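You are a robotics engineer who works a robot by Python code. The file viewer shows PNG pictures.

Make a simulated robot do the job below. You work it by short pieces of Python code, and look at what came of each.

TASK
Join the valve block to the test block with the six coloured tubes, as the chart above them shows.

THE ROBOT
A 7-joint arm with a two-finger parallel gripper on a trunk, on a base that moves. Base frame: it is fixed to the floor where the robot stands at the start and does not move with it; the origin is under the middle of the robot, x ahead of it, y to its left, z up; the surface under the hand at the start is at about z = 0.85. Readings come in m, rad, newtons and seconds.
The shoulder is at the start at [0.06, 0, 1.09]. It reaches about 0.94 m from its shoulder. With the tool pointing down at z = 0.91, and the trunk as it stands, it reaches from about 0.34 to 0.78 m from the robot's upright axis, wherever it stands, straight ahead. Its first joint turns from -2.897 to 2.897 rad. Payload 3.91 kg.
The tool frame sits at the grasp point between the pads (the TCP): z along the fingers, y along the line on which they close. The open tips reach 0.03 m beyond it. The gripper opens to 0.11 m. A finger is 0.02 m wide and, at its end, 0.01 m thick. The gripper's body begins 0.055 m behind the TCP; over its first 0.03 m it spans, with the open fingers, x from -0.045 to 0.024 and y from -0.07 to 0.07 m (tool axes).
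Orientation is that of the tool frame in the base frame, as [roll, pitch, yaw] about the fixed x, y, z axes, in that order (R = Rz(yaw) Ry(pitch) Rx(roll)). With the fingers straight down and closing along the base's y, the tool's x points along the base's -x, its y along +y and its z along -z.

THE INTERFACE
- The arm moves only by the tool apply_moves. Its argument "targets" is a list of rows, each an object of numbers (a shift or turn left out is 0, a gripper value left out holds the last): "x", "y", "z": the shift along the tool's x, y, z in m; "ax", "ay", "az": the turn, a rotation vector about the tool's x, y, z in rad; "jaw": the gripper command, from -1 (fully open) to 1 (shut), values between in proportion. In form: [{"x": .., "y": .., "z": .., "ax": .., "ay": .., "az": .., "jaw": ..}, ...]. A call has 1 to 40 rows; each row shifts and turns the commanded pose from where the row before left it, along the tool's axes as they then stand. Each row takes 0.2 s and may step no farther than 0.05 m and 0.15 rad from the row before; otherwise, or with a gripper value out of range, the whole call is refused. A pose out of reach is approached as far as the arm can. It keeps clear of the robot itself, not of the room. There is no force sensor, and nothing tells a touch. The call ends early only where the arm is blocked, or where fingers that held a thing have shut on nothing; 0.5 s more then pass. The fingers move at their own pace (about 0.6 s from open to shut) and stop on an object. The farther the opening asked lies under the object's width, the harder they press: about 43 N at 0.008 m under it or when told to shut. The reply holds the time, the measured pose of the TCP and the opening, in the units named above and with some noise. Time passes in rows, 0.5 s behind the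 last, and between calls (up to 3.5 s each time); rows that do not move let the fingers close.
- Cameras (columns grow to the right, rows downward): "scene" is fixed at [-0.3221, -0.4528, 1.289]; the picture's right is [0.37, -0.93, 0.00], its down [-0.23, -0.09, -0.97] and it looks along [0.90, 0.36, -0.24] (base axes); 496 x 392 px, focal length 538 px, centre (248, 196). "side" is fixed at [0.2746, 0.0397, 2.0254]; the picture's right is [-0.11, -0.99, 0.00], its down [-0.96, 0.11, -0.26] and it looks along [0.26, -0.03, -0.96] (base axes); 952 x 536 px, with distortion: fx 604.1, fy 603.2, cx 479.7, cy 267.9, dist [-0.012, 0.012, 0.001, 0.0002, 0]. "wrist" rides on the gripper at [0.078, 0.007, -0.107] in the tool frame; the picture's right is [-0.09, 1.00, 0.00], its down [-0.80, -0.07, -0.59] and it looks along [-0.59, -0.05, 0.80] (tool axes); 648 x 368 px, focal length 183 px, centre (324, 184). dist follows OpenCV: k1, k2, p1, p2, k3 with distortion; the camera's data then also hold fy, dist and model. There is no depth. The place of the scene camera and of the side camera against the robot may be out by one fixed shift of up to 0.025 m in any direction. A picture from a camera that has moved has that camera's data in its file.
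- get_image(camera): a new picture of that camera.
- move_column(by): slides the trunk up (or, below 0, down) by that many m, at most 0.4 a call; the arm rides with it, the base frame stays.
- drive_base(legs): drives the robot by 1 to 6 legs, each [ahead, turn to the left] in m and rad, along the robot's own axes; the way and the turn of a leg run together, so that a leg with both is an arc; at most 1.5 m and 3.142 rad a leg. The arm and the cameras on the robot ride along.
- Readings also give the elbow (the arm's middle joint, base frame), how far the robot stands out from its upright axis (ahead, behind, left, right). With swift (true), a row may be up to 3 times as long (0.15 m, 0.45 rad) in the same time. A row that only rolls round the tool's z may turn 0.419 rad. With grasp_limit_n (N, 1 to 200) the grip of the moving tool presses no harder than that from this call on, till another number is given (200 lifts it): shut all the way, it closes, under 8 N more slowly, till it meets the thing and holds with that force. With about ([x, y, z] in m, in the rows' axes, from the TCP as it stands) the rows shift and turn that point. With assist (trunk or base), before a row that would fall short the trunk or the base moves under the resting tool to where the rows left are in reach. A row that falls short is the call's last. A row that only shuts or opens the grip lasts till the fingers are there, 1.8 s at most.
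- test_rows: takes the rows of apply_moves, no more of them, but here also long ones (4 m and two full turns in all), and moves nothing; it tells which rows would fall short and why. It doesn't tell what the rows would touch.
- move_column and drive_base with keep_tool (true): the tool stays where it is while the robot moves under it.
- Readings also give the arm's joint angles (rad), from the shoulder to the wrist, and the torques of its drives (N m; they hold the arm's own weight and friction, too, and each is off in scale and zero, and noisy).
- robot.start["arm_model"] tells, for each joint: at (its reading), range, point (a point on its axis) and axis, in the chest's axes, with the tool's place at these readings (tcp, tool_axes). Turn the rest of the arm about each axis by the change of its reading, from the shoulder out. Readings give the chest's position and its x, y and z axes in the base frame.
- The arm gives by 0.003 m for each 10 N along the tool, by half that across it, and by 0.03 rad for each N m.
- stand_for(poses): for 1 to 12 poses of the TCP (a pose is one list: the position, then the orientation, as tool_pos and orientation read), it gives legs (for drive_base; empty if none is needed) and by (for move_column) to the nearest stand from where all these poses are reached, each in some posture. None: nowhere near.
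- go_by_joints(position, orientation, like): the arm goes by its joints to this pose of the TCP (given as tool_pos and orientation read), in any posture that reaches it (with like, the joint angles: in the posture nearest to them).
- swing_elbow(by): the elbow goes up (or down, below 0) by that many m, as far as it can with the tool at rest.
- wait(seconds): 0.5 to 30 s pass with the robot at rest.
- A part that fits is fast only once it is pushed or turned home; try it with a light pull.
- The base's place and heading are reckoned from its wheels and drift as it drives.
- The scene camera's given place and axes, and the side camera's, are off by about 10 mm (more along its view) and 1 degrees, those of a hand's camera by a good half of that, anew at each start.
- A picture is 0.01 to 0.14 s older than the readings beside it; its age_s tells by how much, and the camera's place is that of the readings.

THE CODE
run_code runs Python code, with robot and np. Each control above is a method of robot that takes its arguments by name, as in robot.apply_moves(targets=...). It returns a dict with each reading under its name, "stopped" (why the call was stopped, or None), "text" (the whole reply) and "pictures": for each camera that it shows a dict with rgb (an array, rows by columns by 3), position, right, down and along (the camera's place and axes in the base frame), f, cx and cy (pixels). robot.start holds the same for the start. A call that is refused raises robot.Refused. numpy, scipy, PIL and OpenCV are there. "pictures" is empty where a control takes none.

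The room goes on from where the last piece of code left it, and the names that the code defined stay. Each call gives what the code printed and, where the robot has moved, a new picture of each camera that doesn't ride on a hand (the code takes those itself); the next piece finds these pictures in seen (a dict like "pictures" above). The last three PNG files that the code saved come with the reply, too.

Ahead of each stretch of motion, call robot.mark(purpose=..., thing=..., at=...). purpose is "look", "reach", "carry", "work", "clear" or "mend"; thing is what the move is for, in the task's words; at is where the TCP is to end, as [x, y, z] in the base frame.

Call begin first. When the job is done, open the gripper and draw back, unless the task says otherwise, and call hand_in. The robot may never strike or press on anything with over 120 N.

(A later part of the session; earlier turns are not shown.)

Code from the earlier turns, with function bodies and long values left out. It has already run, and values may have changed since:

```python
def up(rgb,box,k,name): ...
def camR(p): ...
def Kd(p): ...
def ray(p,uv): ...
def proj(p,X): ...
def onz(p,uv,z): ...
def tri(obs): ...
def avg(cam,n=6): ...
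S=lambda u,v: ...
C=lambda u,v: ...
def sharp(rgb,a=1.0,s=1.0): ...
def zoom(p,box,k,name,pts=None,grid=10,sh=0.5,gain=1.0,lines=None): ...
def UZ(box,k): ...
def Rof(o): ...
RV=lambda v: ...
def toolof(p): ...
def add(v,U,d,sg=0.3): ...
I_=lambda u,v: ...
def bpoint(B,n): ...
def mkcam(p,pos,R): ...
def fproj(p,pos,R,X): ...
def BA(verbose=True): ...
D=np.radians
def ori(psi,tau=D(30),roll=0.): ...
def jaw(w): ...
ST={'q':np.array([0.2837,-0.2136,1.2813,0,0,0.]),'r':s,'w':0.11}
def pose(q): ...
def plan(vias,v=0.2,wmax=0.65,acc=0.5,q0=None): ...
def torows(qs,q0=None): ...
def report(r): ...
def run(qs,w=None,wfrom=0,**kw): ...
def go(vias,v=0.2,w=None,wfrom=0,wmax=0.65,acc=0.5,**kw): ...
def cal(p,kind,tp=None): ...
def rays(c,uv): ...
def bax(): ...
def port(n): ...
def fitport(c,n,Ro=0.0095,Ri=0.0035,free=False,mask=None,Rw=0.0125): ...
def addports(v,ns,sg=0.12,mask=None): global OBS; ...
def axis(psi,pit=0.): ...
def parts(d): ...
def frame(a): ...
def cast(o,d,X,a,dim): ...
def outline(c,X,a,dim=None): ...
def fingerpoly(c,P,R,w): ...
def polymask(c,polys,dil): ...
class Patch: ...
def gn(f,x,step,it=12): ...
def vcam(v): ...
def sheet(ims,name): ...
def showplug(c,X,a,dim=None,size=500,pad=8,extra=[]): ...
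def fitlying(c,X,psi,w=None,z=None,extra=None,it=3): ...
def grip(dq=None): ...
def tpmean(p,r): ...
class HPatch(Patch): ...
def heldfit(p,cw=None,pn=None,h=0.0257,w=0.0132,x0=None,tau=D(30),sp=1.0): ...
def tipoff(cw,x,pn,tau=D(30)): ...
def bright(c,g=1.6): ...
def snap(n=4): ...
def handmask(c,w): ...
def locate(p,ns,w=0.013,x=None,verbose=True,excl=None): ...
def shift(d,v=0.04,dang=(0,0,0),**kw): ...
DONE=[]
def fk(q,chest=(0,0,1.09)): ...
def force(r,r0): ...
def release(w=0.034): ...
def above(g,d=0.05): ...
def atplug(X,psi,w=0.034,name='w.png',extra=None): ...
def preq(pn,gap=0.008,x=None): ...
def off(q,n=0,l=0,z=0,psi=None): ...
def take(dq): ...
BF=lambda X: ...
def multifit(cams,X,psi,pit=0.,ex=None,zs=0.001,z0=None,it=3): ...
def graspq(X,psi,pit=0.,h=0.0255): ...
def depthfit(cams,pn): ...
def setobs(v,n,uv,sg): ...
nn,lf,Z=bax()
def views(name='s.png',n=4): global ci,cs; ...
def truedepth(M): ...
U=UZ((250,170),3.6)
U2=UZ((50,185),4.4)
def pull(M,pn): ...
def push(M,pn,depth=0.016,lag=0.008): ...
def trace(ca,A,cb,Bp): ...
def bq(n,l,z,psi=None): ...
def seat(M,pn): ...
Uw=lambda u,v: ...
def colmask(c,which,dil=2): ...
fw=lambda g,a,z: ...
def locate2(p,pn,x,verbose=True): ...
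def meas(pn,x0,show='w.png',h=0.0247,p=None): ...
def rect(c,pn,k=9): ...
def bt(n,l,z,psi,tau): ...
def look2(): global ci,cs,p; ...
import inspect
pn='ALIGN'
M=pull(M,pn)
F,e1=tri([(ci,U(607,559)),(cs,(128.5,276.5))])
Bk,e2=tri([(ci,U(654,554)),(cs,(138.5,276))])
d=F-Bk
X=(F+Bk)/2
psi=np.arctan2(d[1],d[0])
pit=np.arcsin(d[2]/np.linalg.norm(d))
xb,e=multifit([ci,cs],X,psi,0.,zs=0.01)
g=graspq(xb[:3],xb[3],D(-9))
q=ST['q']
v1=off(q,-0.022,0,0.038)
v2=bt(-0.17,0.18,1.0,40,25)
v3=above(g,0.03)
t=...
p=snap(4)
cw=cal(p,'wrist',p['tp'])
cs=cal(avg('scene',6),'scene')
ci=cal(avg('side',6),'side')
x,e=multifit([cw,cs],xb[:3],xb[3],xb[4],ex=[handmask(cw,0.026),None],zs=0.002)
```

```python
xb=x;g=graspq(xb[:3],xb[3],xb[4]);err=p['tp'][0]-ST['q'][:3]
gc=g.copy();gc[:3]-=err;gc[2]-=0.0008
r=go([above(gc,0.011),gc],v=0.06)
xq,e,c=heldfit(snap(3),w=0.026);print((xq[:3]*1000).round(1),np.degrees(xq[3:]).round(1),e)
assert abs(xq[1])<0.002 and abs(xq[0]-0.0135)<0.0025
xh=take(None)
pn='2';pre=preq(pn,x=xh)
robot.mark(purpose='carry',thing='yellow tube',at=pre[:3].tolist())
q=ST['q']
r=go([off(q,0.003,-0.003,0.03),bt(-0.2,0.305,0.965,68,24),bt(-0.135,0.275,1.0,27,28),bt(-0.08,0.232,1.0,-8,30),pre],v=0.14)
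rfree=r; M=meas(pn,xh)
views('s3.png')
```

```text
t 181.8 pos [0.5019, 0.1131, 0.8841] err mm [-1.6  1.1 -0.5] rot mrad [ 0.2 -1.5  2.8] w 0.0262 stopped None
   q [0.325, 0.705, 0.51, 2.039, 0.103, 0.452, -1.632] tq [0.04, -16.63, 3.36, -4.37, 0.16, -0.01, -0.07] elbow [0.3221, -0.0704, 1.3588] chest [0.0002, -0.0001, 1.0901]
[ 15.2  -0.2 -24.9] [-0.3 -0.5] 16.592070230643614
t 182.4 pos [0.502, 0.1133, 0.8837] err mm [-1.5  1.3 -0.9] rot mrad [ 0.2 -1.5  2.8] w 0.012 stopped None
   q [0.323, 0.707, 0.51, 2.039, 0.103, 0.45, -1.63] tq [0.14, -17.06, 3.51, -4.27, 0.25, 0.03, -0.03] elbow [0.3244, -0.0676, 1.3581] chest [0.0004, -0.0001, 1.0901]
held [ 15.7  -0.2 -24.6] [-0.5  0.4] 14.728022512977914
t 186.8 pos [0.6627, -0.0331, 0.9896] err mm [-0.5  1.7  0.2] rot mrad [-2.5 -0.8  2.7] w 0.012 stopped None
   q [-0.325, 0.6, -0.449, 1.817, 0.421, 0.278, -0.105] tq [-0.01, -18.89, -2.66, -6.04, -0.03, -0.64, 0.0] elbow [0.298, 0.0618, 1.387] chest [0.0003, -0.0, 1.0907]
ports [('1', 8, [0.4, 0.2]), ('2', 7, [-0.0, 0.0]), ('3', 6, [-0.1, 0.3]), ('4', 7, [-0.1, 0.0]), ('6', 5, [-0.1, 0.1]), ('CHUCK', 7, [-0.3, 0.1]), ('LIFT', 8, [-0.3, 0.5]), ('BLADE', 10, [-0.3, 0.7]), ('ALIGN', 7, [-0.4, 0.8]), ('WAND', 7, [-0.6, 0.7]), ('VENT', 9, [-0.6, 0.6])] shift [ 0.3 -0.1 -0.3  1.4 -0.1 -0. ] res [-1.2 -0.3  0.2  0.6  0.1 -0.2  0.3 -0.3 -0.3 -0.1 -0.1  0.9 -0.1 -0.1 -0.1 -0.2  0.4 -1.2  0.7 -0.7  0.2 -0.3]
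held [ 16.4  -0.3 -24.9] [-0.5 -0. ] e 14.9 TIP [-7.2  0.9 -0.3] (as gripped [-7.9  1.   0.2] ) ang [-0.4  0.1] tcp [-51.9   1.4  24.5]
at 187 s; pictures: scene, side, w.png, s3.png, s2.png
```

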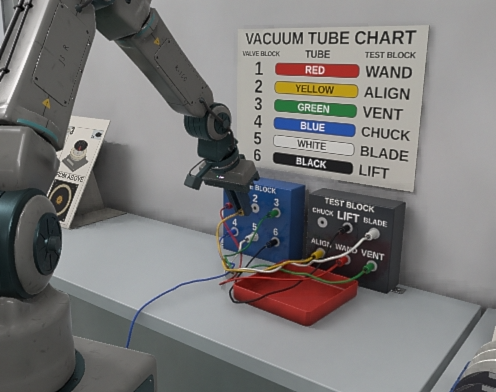

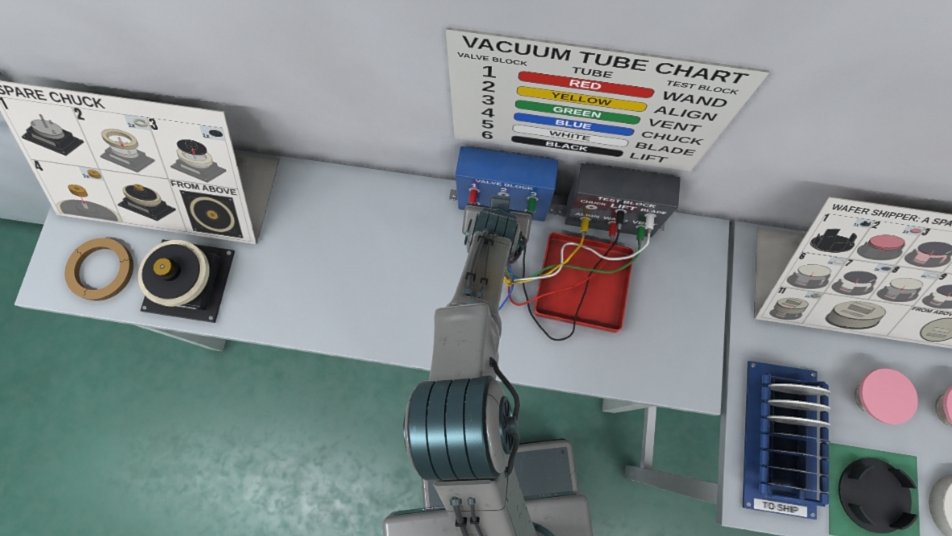

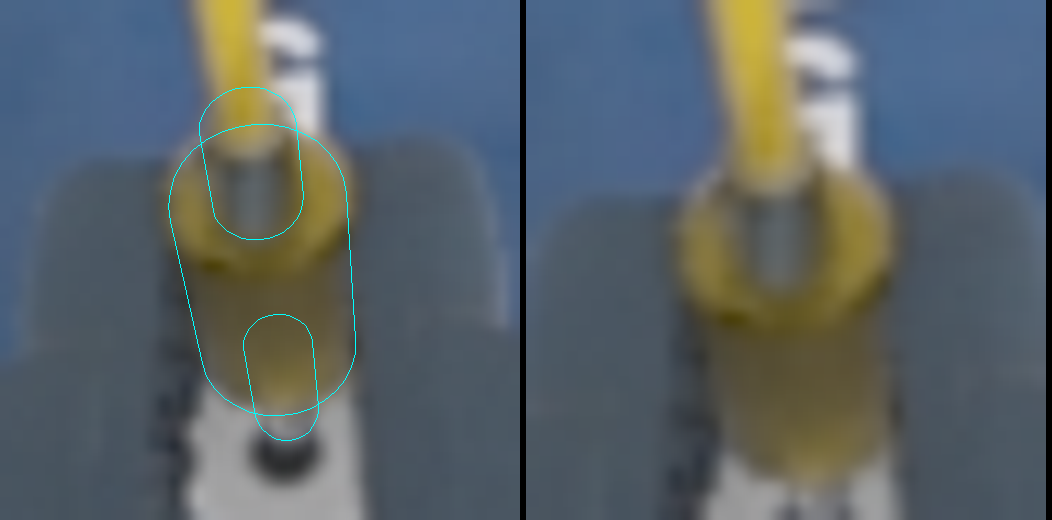

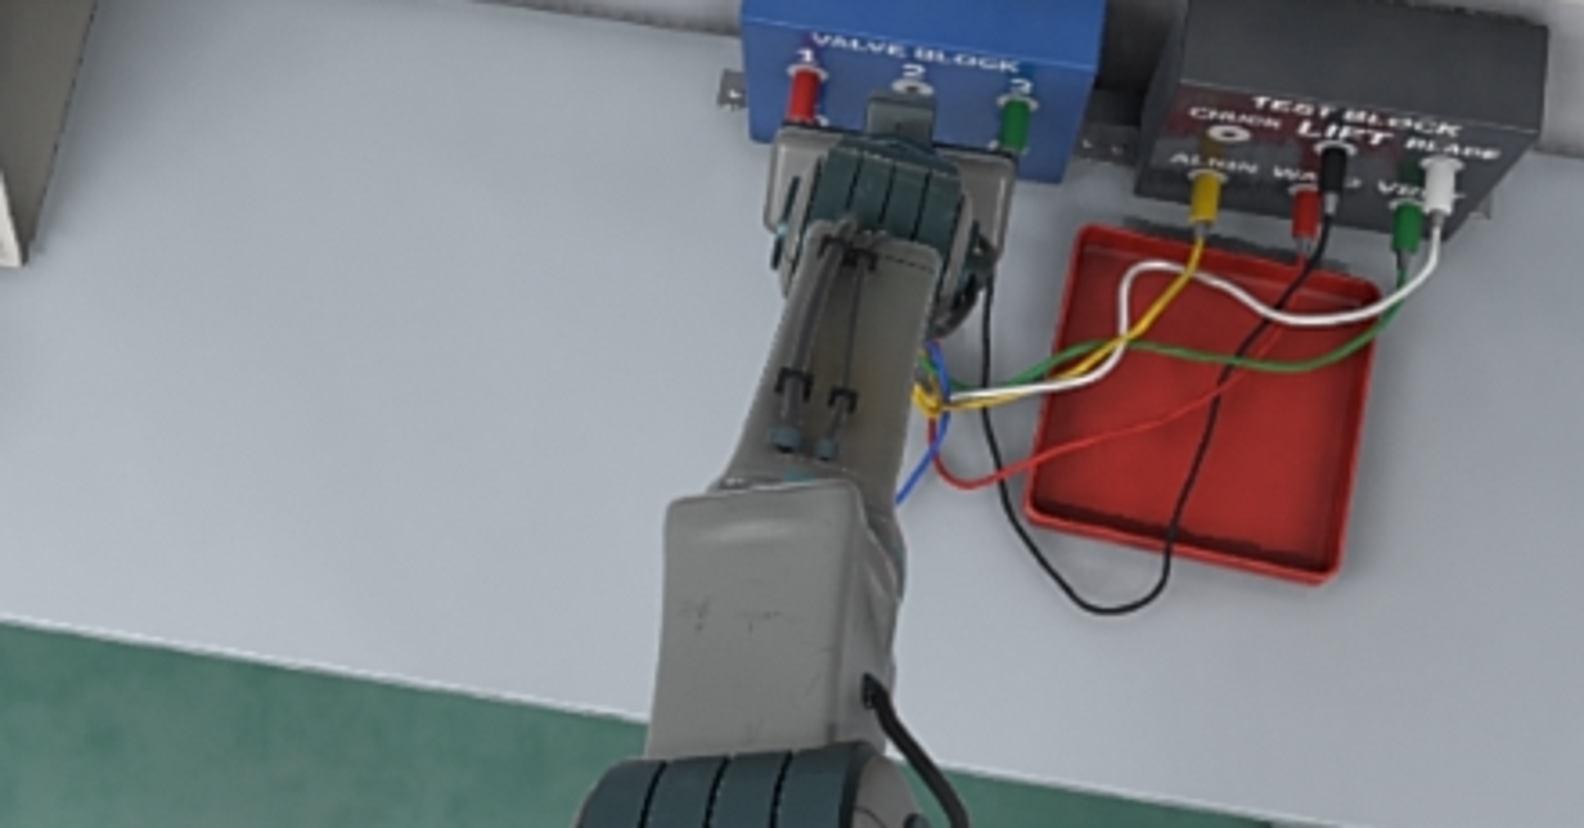

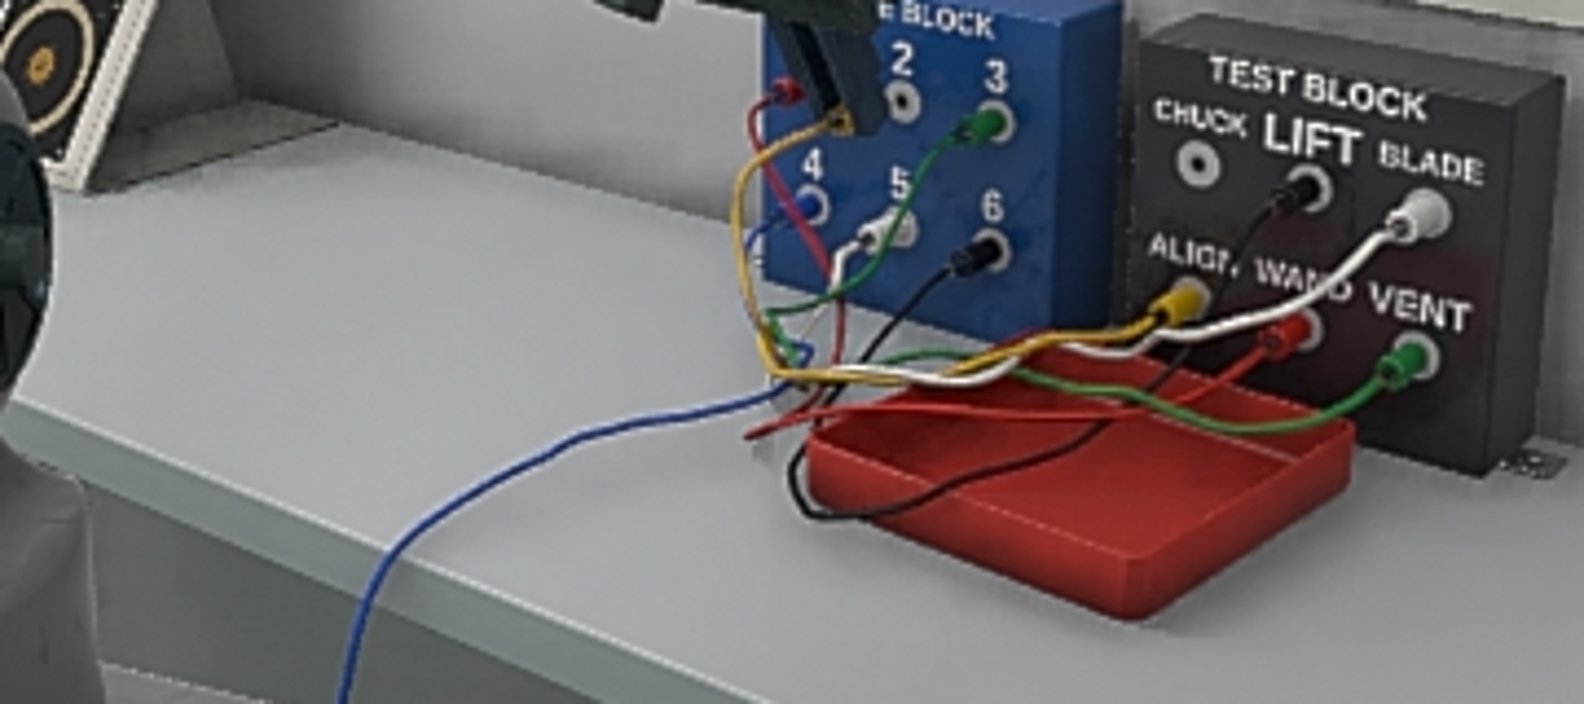

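```python
M=seat(M,pn)
cs=cal(avg('scene',6),'scene')
A=[U(*a) for a in [(945,420),(937,455),(910,490),(880,520),(852,575),(843,630),(822,690),(803,745),(790,785)]]
Bp=[U2(*b) for b in [(800,375),(770,395),(700,412),(640,422),(580,437),(540,462),(480,490),(430,525),(395,552),(368,595),(352,650),(343,700)]]
tr=trace(ci,A,cs,Bp)
zoom(cs,(90,255,260,392),7,'s.png')
X,e=tri([(ci,(467,399)),(cs,(127,347))]);print(BF(X),X,e)
print(ST['r']['text'])
```

```text
t 188.6 pos [0.6854, -0.0402, 0.9906] err mm [-8.6  4.   1. ] rot mrad [ 4.4 14.2 -3.7] w 0.012 stopped None
   q [-0.293, 0.656, -0.443, 1.716, 0.421, 0.333, -0.099] tq [1.94, -20.93, -4.62, -13.34, 0.17, -4.0, 0.02] elbow [0.3146, 0.056, 1.3709] chest [-0.0026, -0.0002, 1.0905]
force [16.9  0.7  0.7]
ports [('1', 9, [0.8, 0.8]), ('3', 7, [-0.5, 0.8]), ('4', 8, [0.4, 0.5]), ('6', 6, [-0.2, 0.3]), ('CHUCK', 8, [-1.2, 0.3]), ('LIFT', 7, [-1.6, 0.5]), ('BLADE', 9, [-2.0, 0.6]), ('ALIGN', 7, [-1.0, 0.5]), ('WAND', 9, [-2.0, 0.2]), ('VENT', 8, [-2.1, 0.1])] shift [ 0.9 -0.4 -1.2 -0.2  0.2  0.9] res [-1.4 -0.   0.9 -0.3  0.1 -0.5 -0.2 -0.  -0.1  1.1  0.   0.2 -0.2 -0.  -0.  -0.7  0.9 -0.3  0.2 -0.1]
held [ 15.4  -0.2 -24.7] [-0.4 -0.4] e 8.0 TIP [16.1  0.2 -0.7] (as gripped [17.1 -0.1 -0.7] ) ang [-0.5 -0.5] tcp [-27.4   0.6  24.3]
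depth on axis 15.3
NOT SEATED?
[-0.1508  0.177   0.8731] 0.0001
[-0.171   0.1787  0.8739] 0.0000
[-0.1919  0.1903  0.8722] 0.0000
[-0.2104  0.2039  0.8708] 0.0001
[-0.2419  0.2141  0.8703] 0.0001
[-0.2713  0.2145  0.8676] 0.0001
[-0.3036  0.2208  0.8612] 0.0000
[-0.3326  0.2264  0.8506] 0.0001
[-0.3493  0.2262  0.8456] 0.0061
[-0.3686  0.2288  0.7937] [0.3595 0.0551 0.7937] [0.005366390554420291, 0.0053663905544202575]
t: 188.6
tool_pos: [0.6854, -0.0402, 0.9906]
orientation: [3.141, 0.521, 2.876]
width: 0.012
joint angles: [-0.293, 0.656, -0.443, 1.716, 0.421, 0.333, -0.099]
joint torques: [1.94, -20.93, -4.62, -13.34, 0.17, -4.0, 0.02]
elbow: [0.3146, 0.056, 1.3709]
joints allow a turn about the tool's z of: [3.665, -4.189]
trunk travel left (down, up): [-0.535, 0.075]
robot x, y, heading: [0.0027, 0.0003, 0.0]
stands out: [0.712, 0.25, 0.258, 0.258]
chest position: [-0.0026, -0.0002, 1.0905]
chest axes: [[1.0, 0.0004, 0.0017], [-0.0004, 1.0, -0.0005], [-0.0017, 0.0005, 1.0]]
at 189 s; pictures: scene, side, w.png, s.png
```

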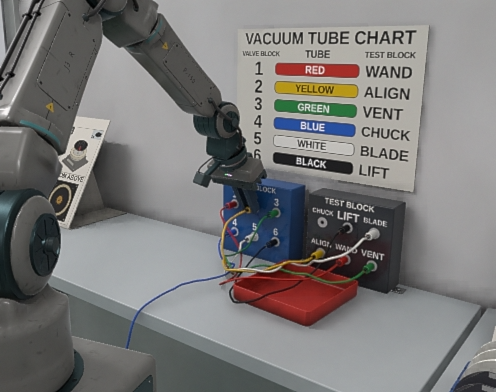

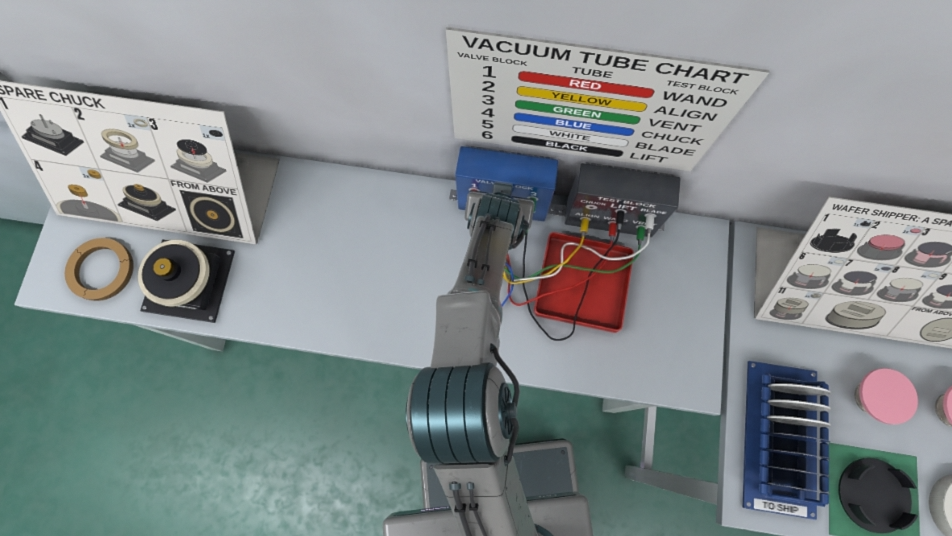

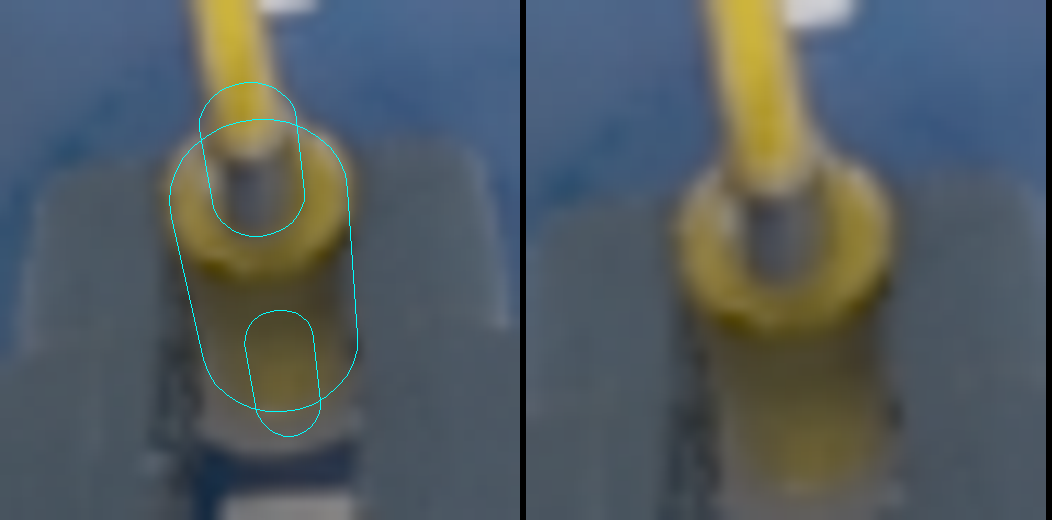

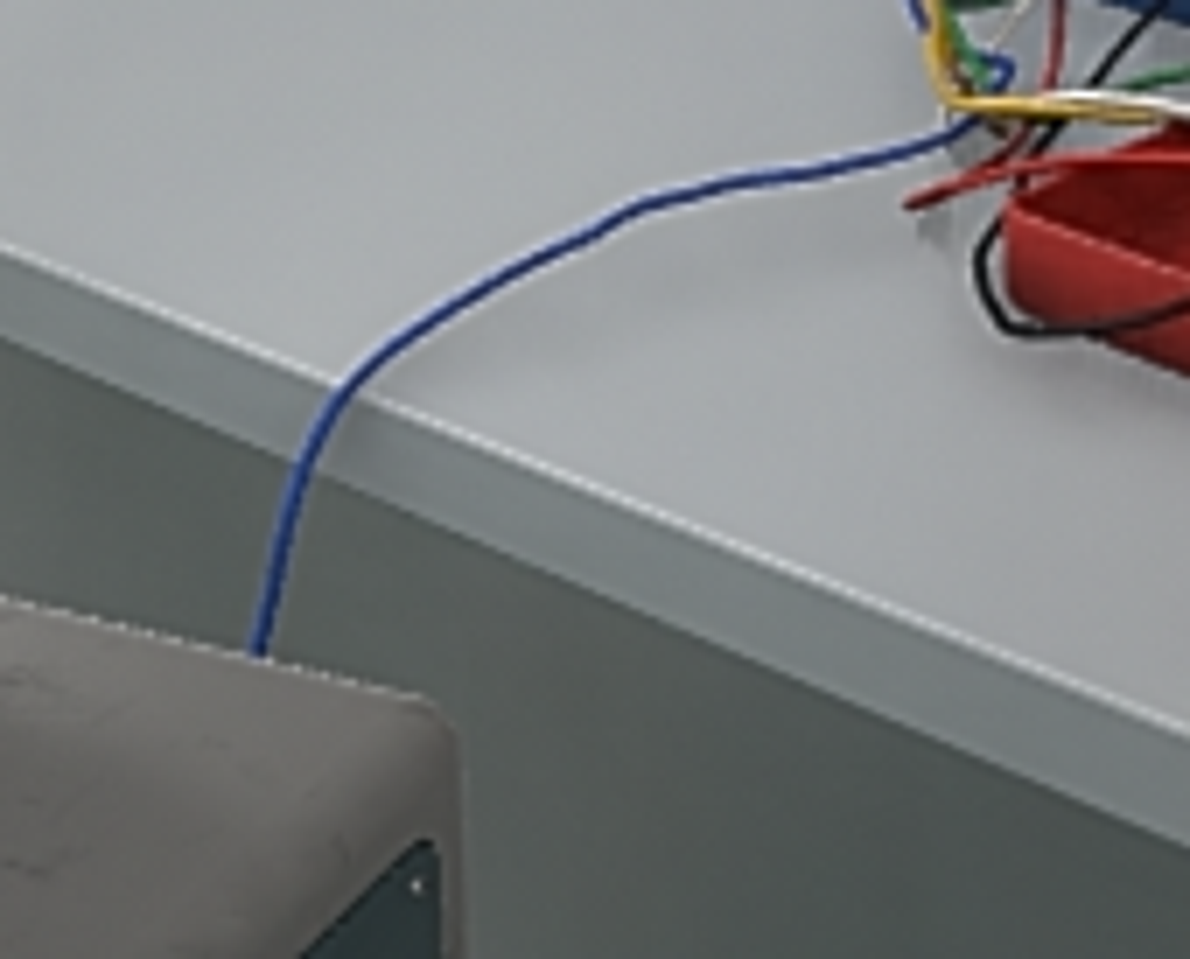

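```python
r=shift([0.002,0,0],v=0.025);print(force(r,rfree));M=meas(pn,M['x']);print(truedepth(M))
M=pull(M,pn);print(truedepth(M))
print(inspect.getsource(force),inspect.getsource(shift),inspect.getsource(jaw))
print(robot.start['arm_model'])
```

```text
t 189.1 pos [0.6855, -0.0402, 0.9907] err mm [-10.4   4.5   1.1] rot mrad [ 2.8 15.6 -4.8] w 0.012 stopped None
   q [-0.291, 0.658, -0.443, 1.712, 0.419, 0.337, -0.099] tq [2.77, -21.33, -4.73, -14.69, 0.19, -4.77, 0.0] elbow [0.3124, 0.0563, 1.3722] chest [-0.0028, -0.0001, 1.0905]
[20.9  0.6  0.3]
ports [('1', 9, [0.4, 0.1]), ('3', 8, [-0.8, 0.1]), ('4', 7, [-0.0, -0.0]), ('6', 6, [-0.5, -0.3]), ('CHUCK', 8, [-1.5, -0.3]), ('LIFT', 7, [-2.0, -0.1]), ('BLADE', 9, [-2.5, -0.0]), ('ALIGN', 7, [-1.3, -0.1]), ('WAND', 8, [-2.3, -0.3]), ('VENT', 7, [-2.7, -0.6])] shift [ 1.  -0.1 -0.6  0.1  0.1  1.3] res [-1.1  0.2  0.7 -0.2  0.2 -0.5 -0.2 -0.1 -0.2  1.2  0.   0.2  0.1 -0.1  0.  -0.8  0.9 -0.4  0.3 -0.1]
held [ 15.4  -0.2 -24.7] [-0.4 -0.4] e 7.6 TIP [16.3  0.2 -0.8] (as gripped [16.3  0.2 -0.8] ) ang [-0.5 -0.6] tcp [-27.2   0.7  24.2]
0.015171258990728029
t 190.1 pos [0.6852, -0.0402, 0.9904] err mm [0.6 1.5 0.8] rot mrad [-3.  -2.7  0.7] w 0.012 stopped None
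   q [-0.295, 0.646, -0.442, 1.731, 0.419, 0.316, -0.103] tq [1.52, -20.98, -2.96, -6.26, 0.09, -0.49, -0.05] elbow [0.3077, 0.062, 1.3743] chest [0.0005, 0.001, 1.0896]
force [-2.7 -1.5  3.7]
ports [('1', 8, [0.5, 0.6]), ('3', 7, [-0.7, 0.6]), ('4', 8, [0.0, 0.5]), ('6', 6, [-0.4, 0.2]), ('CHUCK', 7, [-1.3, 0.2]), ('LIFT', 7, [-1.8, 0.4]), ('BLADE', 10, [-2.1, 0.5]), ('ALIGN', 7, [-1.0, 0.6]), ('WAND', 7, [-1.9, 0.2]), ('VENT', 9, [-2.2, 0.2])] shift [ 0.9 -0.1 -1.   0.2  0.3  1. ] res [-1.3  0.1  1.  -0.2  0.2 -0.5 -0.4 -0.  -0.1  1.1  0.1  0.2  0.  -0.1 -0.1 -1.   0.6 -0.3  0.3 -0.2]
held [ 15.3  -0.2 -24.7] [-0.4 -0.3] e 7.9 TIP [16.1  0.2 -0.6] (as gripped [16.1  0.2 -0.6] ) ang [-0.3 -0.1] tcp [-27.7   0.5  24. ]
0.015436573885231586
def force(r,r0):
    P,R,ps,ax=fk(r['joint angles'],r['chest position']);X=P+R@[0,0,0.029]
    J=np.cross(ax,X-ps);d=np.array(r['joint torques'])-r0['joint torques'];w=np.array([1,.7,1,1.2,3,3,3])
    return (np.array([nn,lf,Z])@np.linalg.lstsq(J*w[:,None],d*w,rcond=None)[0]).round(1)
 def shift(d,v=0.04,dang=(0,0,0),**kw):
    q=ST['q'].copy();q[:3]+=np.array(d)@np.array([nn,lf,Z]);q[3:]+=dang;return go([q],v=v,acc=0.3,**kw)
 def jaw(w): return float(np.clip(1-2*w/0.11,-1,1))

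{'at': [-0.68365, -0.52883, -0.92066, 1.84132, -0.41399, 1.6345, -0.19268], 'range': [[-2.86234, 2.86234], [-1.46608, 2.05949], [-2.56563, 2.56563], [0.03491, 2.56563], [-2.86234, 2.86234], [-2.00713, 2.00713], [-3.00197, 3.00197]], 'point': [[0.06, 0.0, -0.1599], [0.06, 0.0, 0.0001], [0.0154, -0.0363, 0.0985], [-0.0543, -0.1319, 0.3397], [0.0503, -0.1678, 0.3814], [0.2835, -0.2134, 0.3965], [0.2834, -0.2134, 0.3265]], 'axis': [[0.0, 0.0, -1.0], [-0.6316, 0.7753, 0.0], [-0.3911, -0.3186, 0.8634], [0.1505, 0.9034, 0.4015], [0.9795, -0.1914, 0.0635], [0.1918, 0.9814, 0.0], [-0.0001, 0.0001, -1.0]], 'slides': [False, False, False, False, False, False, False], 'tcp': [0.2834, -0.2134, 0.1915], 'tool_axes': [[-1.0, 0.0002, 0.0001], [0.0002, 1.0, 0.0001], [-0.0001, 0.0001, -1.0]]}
at 190 s; pictures: scene, side, w.png
```

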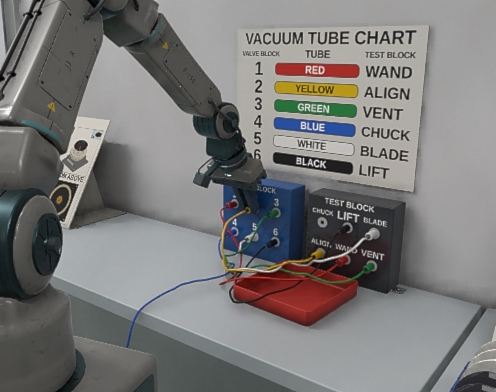

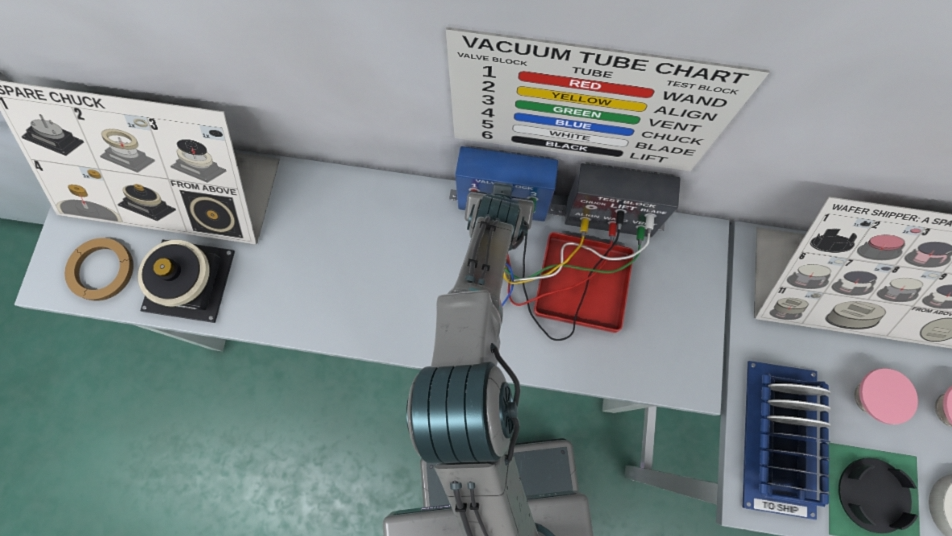

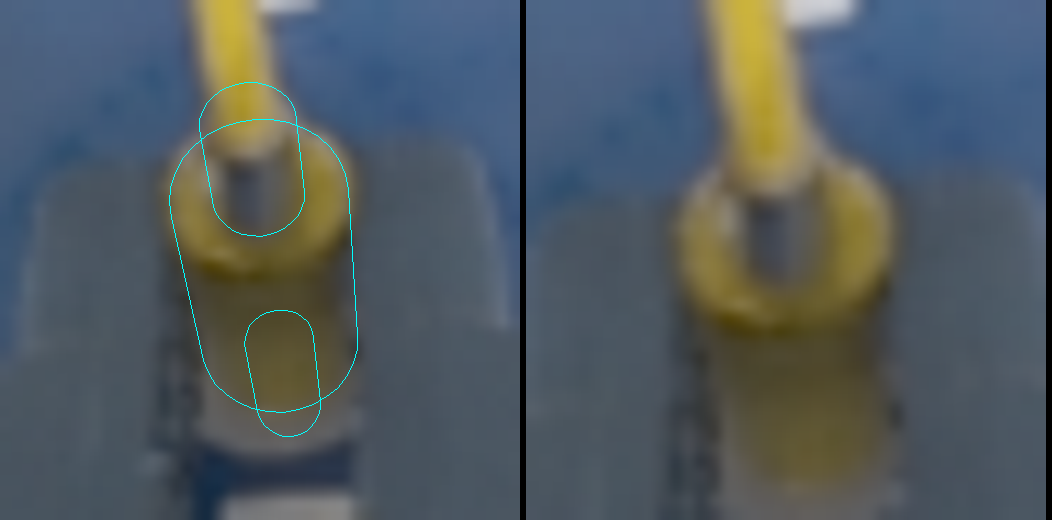

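```python
ci=cal(avg('side',6),'side');cs=cal(avg('scene',6),'scene')
for a in [(300,668),(600,713),(1000,773),(1200,803)]: print('edge side',BF(onz(ci,U(*a),0.85)))
U4=UZ((90,255),7)
for a in [(100,288),(350,392),(700,536)]: print('edge scene',BF(onz(cs,U4(*a),0.85)))
def onl(c,uv,l):
    o,v=ray(c,uv);return o+v*(l-BF(o)[1])/(v@lf)
for a in [(440,318),(380,362),(340,402),(310,452),(290,515),(275,580),(258,650)]:
    X=onl(cs,U4(*a),0.228);print(BF(X),((proj(ci,X[None])[0]-[250,170]+.5)*3.6).round())
X,e=tri([(ci,(570,441)),(cs,U4(440,712))]);print('box corner',X,e)
q=ST['q'];v1=off(q,-0.022,0,0.035)
vs=[v1,bt(-0.2,0.228,1.04,60,12),bt(-0.33,0.228,0.985,140,2),bt(-0.358,0.229,0.915,160,0)]
gt=bt(-0.36,0.229,0.84,160,0)
lay=[bt(-0.355,0.23,0.93,160,0),bt(-0.32,0.25,1.01,145,5),bt(-0.26,0.32,1.035,110,20),bt(-0.21,0.36,1.0,75,40),bt(-0.23,0.30,0.89,65,45)]
rows=torows(vs+[gt]+lay+[bt(-0.19,0.41,0.885,65,30),bt(-0.15,0.2,1.05,20,30),preq('CHUCK')])
t=robot.test_rows(targets=rows);print(t)
```

```text
edge side [-0.3336  0.4993  0.85  ]
edge side [-0.3325  0.336   0.85  ]
edge side [-0.3311  0.1213  0.85  ]
edge side [-0.3304  0.015   0.85  ]
edge scene [-0.3321  0.322   0.85  ]
edge scene [-0.3328  0.2255  0.85  ]
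edge scene [-0.3331  0.1079  0.85  ]
[-0.2995  0.228   0.8569] [810. 682.]
[-0.3204  0.228   0.8526] [804. 722.]
[-0.334  0.228  0.847] [800. 748.]
[-0.3444  0.228   0.8376] [798. 769.]
[-0.3516  0.228   0.8234] [796. 785.]
[-0.3573  0.228   0.8081] [795. 797.]
[-0.3636  0.228   0.7917] [793. 811.]
box corner [ 0.2442 -0.1005  0.8825] [0.022665610136566906, 0.02266561013656693]
{'stopped': None, 'text': 'every row is in reach', 'every row is in reach': '', 'pictures': {}}
at 190 s; pictures: scene, side
```

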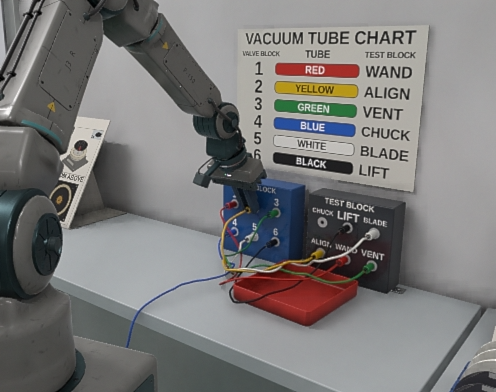

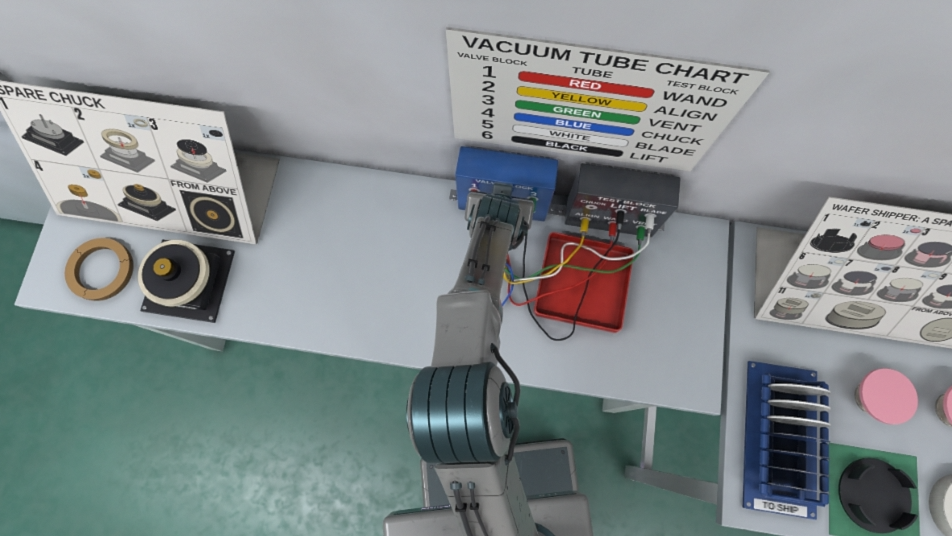

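```python
DONE.append('2')
release(0.03)
ST['thing']='blue tube'
gt=bt(-0.358,0.230,0.83,162,0)
robot.mark(purpose='mend',thing='blue tube',at=gt[:3].tolist())
q=ST['q'];v1=off(q,-0.022,0,0.035)
qs=plan([v1,bt(-0.2,0.228,1.045,60,12),bt(-0.325,0.229,0.99,138,2),bt(-0.358,0.23,0.905,162,0)],v=0.2,wmax=0.72)
print(len(qs),robot.test_rows(targets=torows(qs))['text'])
r=run(qs)
look2();zoom(p,(100,0,560,260),3,'s2.png');zoom(cs,(70,200,230,370),6,'s.png')
```

```text
t 190.8 pos [0.6835, -0.0412, 0.9898] err mm [-1.1  0.5  0.2] rot mrad [-2.5 -3.9  1.2] w 0.0301 stopped None
   q [-0.297, 0.642, -0.442, 1.738, 0.417, 0.312, -0.103] tq [-0.31, -18.88, -2.97, -6.94, -0.04, -0.47, -0.03] elbow [0.3075, 0.0597, 1.3728] chest [0.0011, -0.0013, 1.0909]
26 every row is in reach
t 196.5 pos [0.368, 0.0555, 0.9045] err mm [-2.   2.  -0.5] rot mrad [ 0.3 -1.1 -0.8] w 0.0301 stopped None
   q [0.0, 0.37, 0.192, 2.466, -0.22, 0.319, -2.436] tq [0.23, -12.59, 0.78, -3.2, 0.04, -0.13, -0.11] elbow [0.232, 0.0068, 1.4329] chest [0.0009, -0.0013, 1.0907]
at 196 s; pictures: scene, side, s2.png, s.png
```

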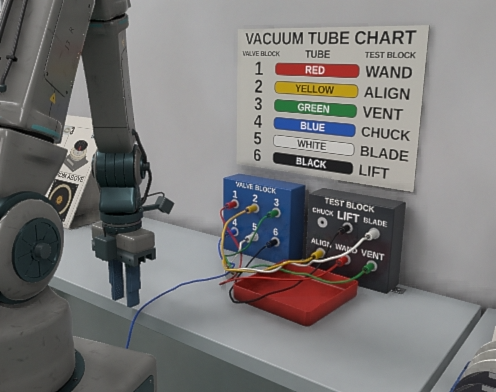

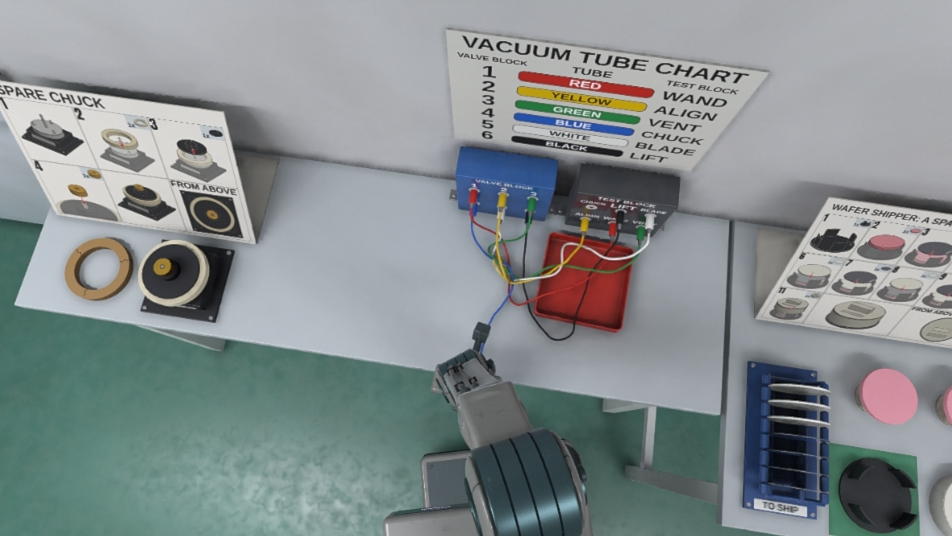

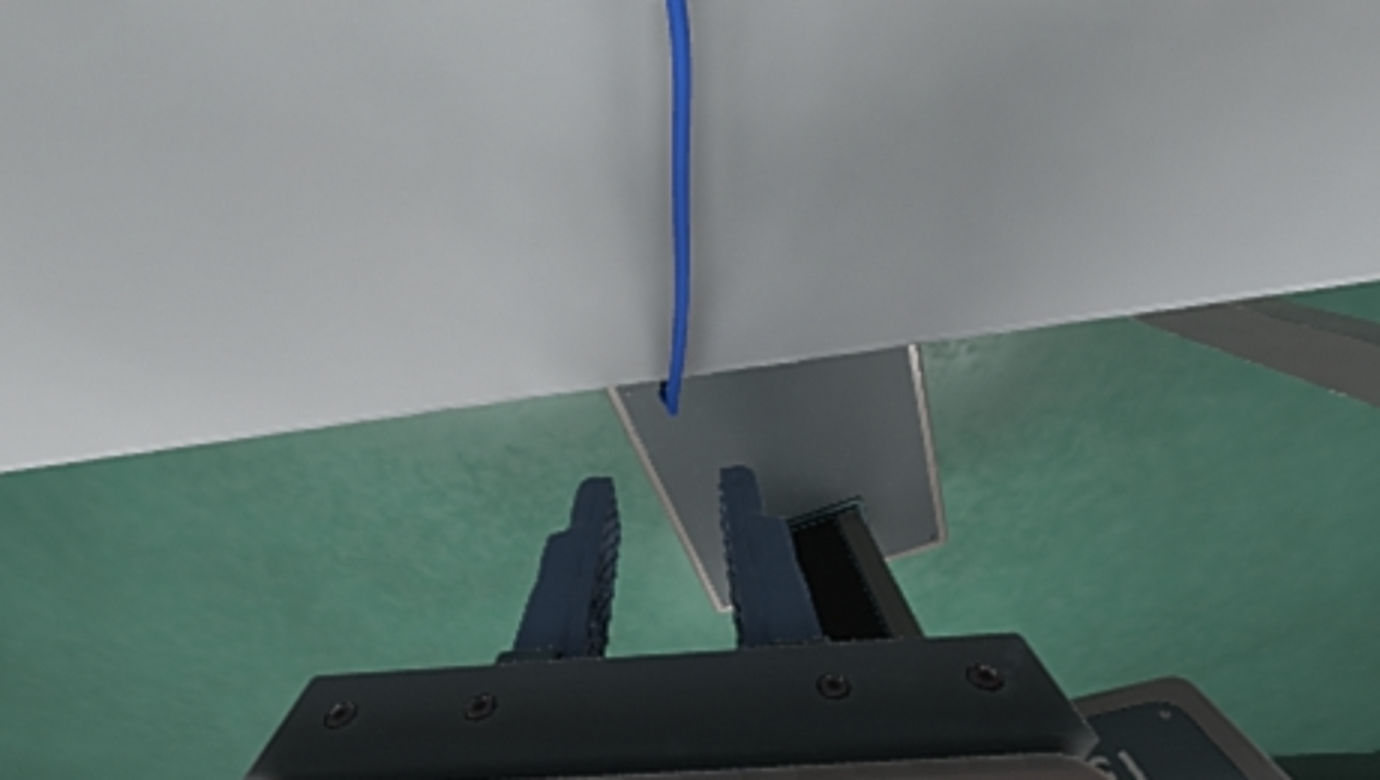

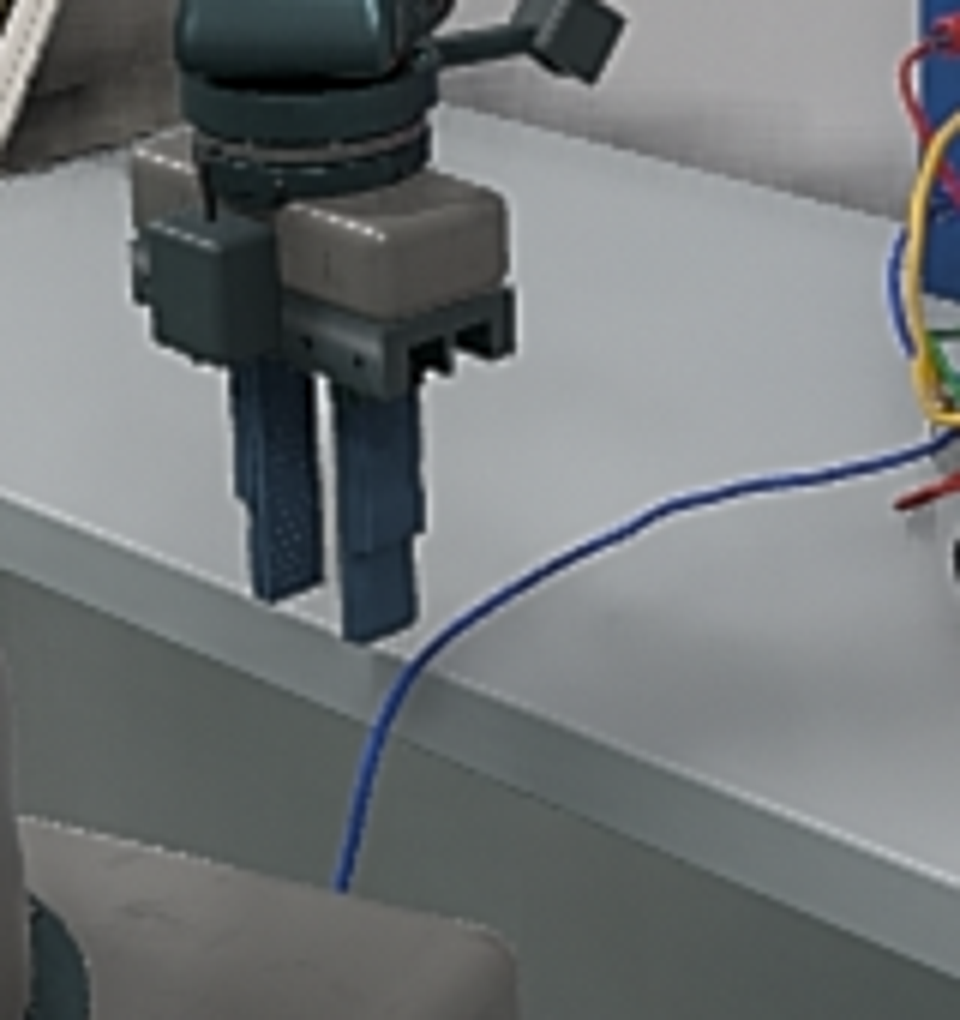

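```python
cw=cal(p,'wrist',p['tp']);UW=UZ((100,0),3)
X,e=tri([(cw,UW(665,392)),(ci,(467,399))]);print('plug',BF(X),e)
print('edge',BF(onz(cw,UW(500,402),0.85)),BF(onz(cw,UW(850,353),0.85)))
gt=bt(-0.3565,0.229,0.83,162,0)
r=go([gt],v=0.1)
cs=cal(avg('scene',4),'scene');a=zoom(cs,(70,220,230,370),5,None)
r=run([ST['q'].copy()],w=0.0,grasp_limit_n=12)
cs=cal(avg('scene',4),'scene');p=snap(3);sheet([a,zoom(cs,(70,220,230,370),5,None)],'s.png');zoom(p,(100,0,560,260),3,'s2.png')
```

```text
plug [-0.3706  0.2339  0.751 ] [0.00044560976952477194, 0.00044560976952478306]
edge [-0.3313  0.2812  0.85  ] [-0.3311  0.1713  0.85  ]
t 198.2 pos [0.3709, 0.054, 0.8296] err mm [-0.3  1.9 -0.4] rot mrad [ 0.3 -1.1 -2.8] w 0.0301 stopped None
   q [-0.126, 0.607, 0.049, 2.449, -0.312, 0.091, -2.346] tq [-0.04, -15.15, 0.39, -1.59, 0.07, -0.05, -0.02] elbow [0.3048, 0.0326, 1.3826] chest [0.0011, -0.0013, 1.0907]
t 200.2 pos [0.3707, 0.0538, 0.8292] err mm [-0.5  1.7 -0.8] rot mrad [-0.4 -3.  -2.8] w 0.0036 stopped None
   q [-0.129, 0.607, 0.047, 2.45, -0.314, 0.087, -2.344] tq [0.04, -14.42, 0.31, -1.29, 0.11, -0.01, -0.06] elbow [0.306, 0.0323, 1.3829] chest [0.0011, -0.0013, 1.0907]
at 200 s; pictures: scene, side, s.png, s2.png
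```

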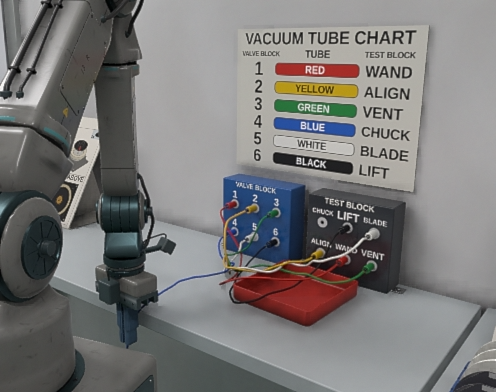

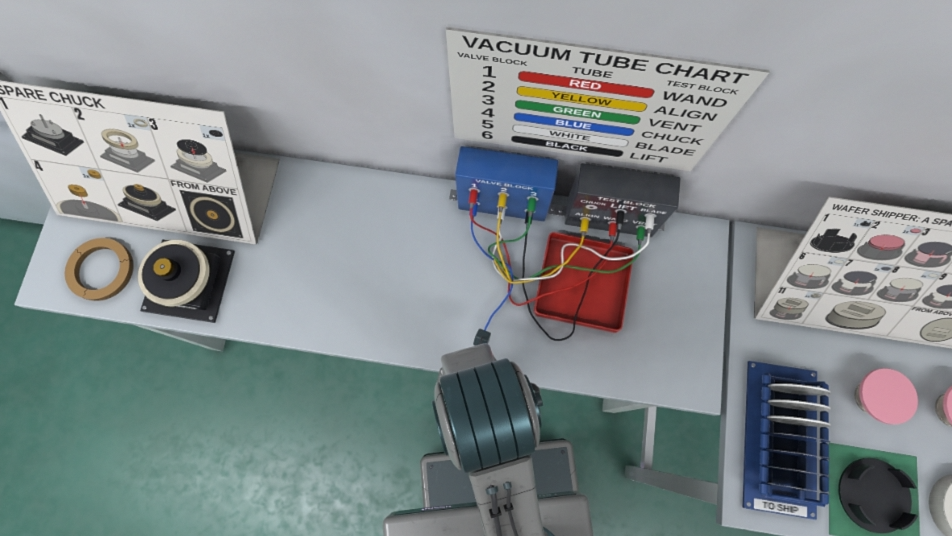

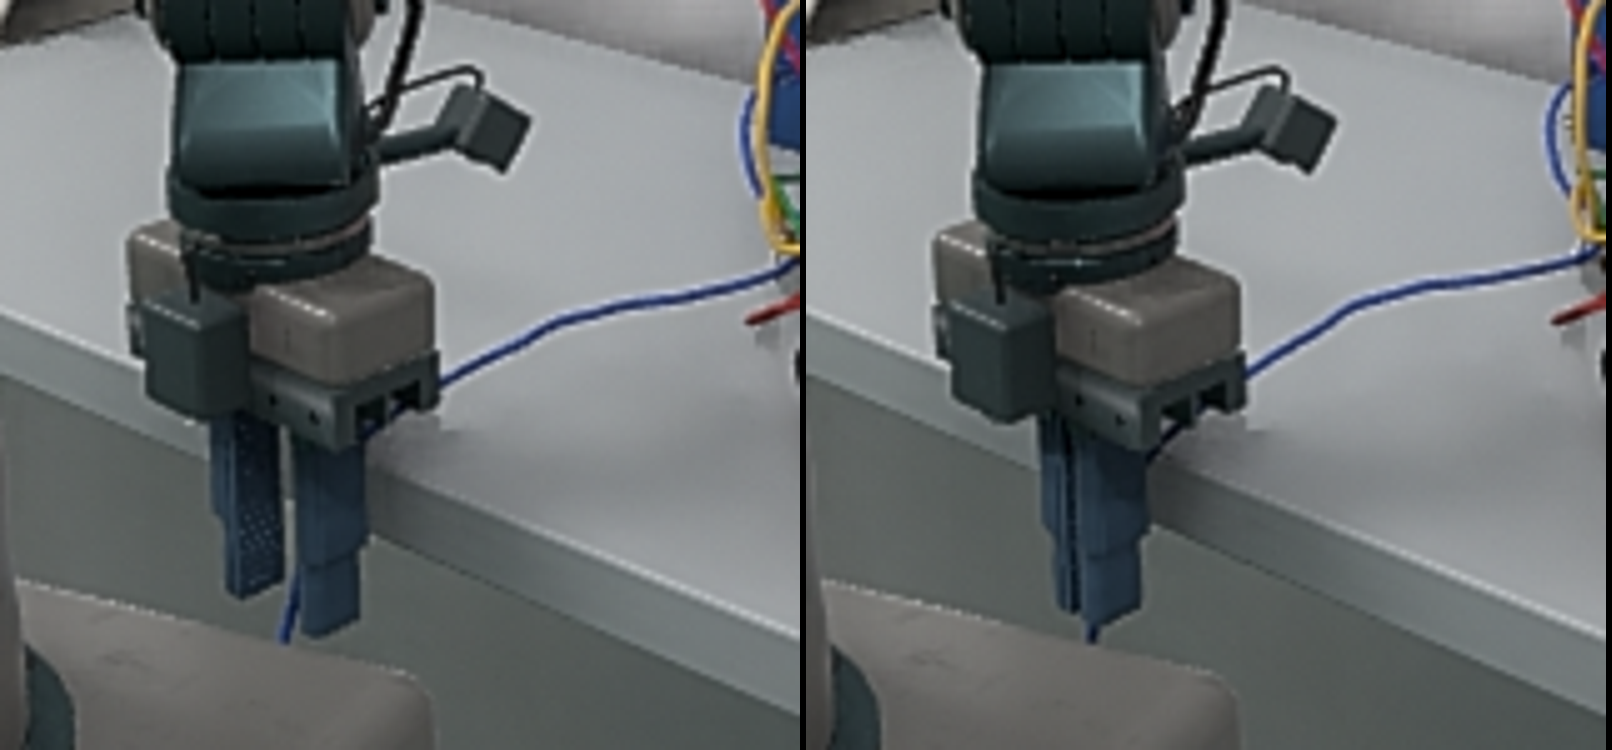

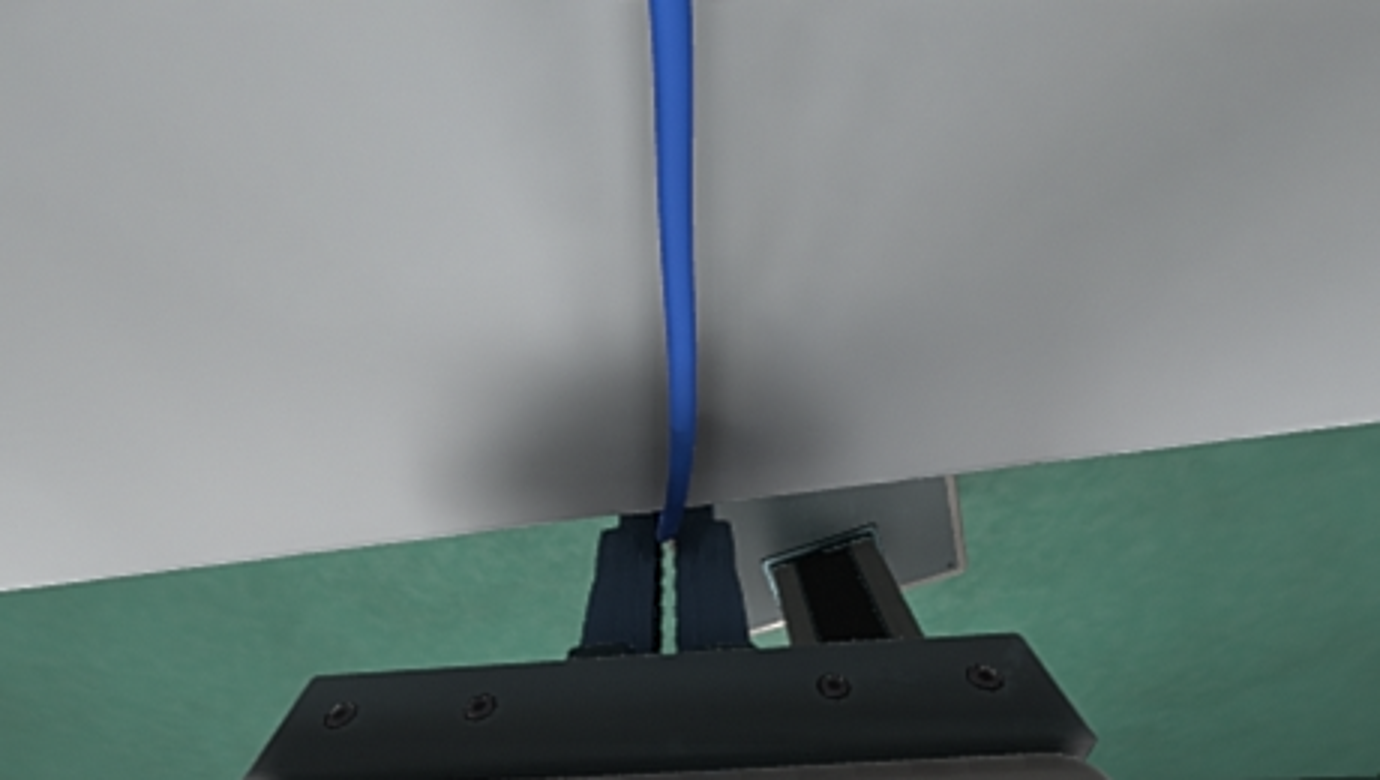

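```python
vs=[bt(-0.353,0.23,0.885,160,6),bt(-0.328,0.25,0.955,146,25),bt(-0.277,0.32,0.98,112,38),bt(-0.22,0.365,0.965,78,42)]
qs=plan(vs,v=0.13,wmax=0.55)
print(robot.test_rows(targets=torows(qs))['text'])
robot.mark(purpose='mend',thing='blue tube',at=bt(-0.22,0.35,0.885,70,40)[:3].tolist())
r=run(qs)
views();p=snap(3);zoom(p,(100,0,560,260),3,'s3.png')
```

```text
every row is in reach
t 204.9 pos [0.5379, 0.1481, 0.9651] err mm [-0.4 -0.1  0.1] rot mrad [ 1.5 -2.3 -0.5] w 0.0036 stopped None
   q [0.332, 0.599, 0.449, 2.032, 0.953, 0.585, -2.157] tq [0.5, -17.47, 3.38, -4.91, 0.46, 0.44, -0.11] elbow [0.2948, -0.0625, 1.3855] chest [0.0011, -0.0016, 1.0908]
at 205 s; pictures: scene, side, s.png, s2.png, s3.png
```

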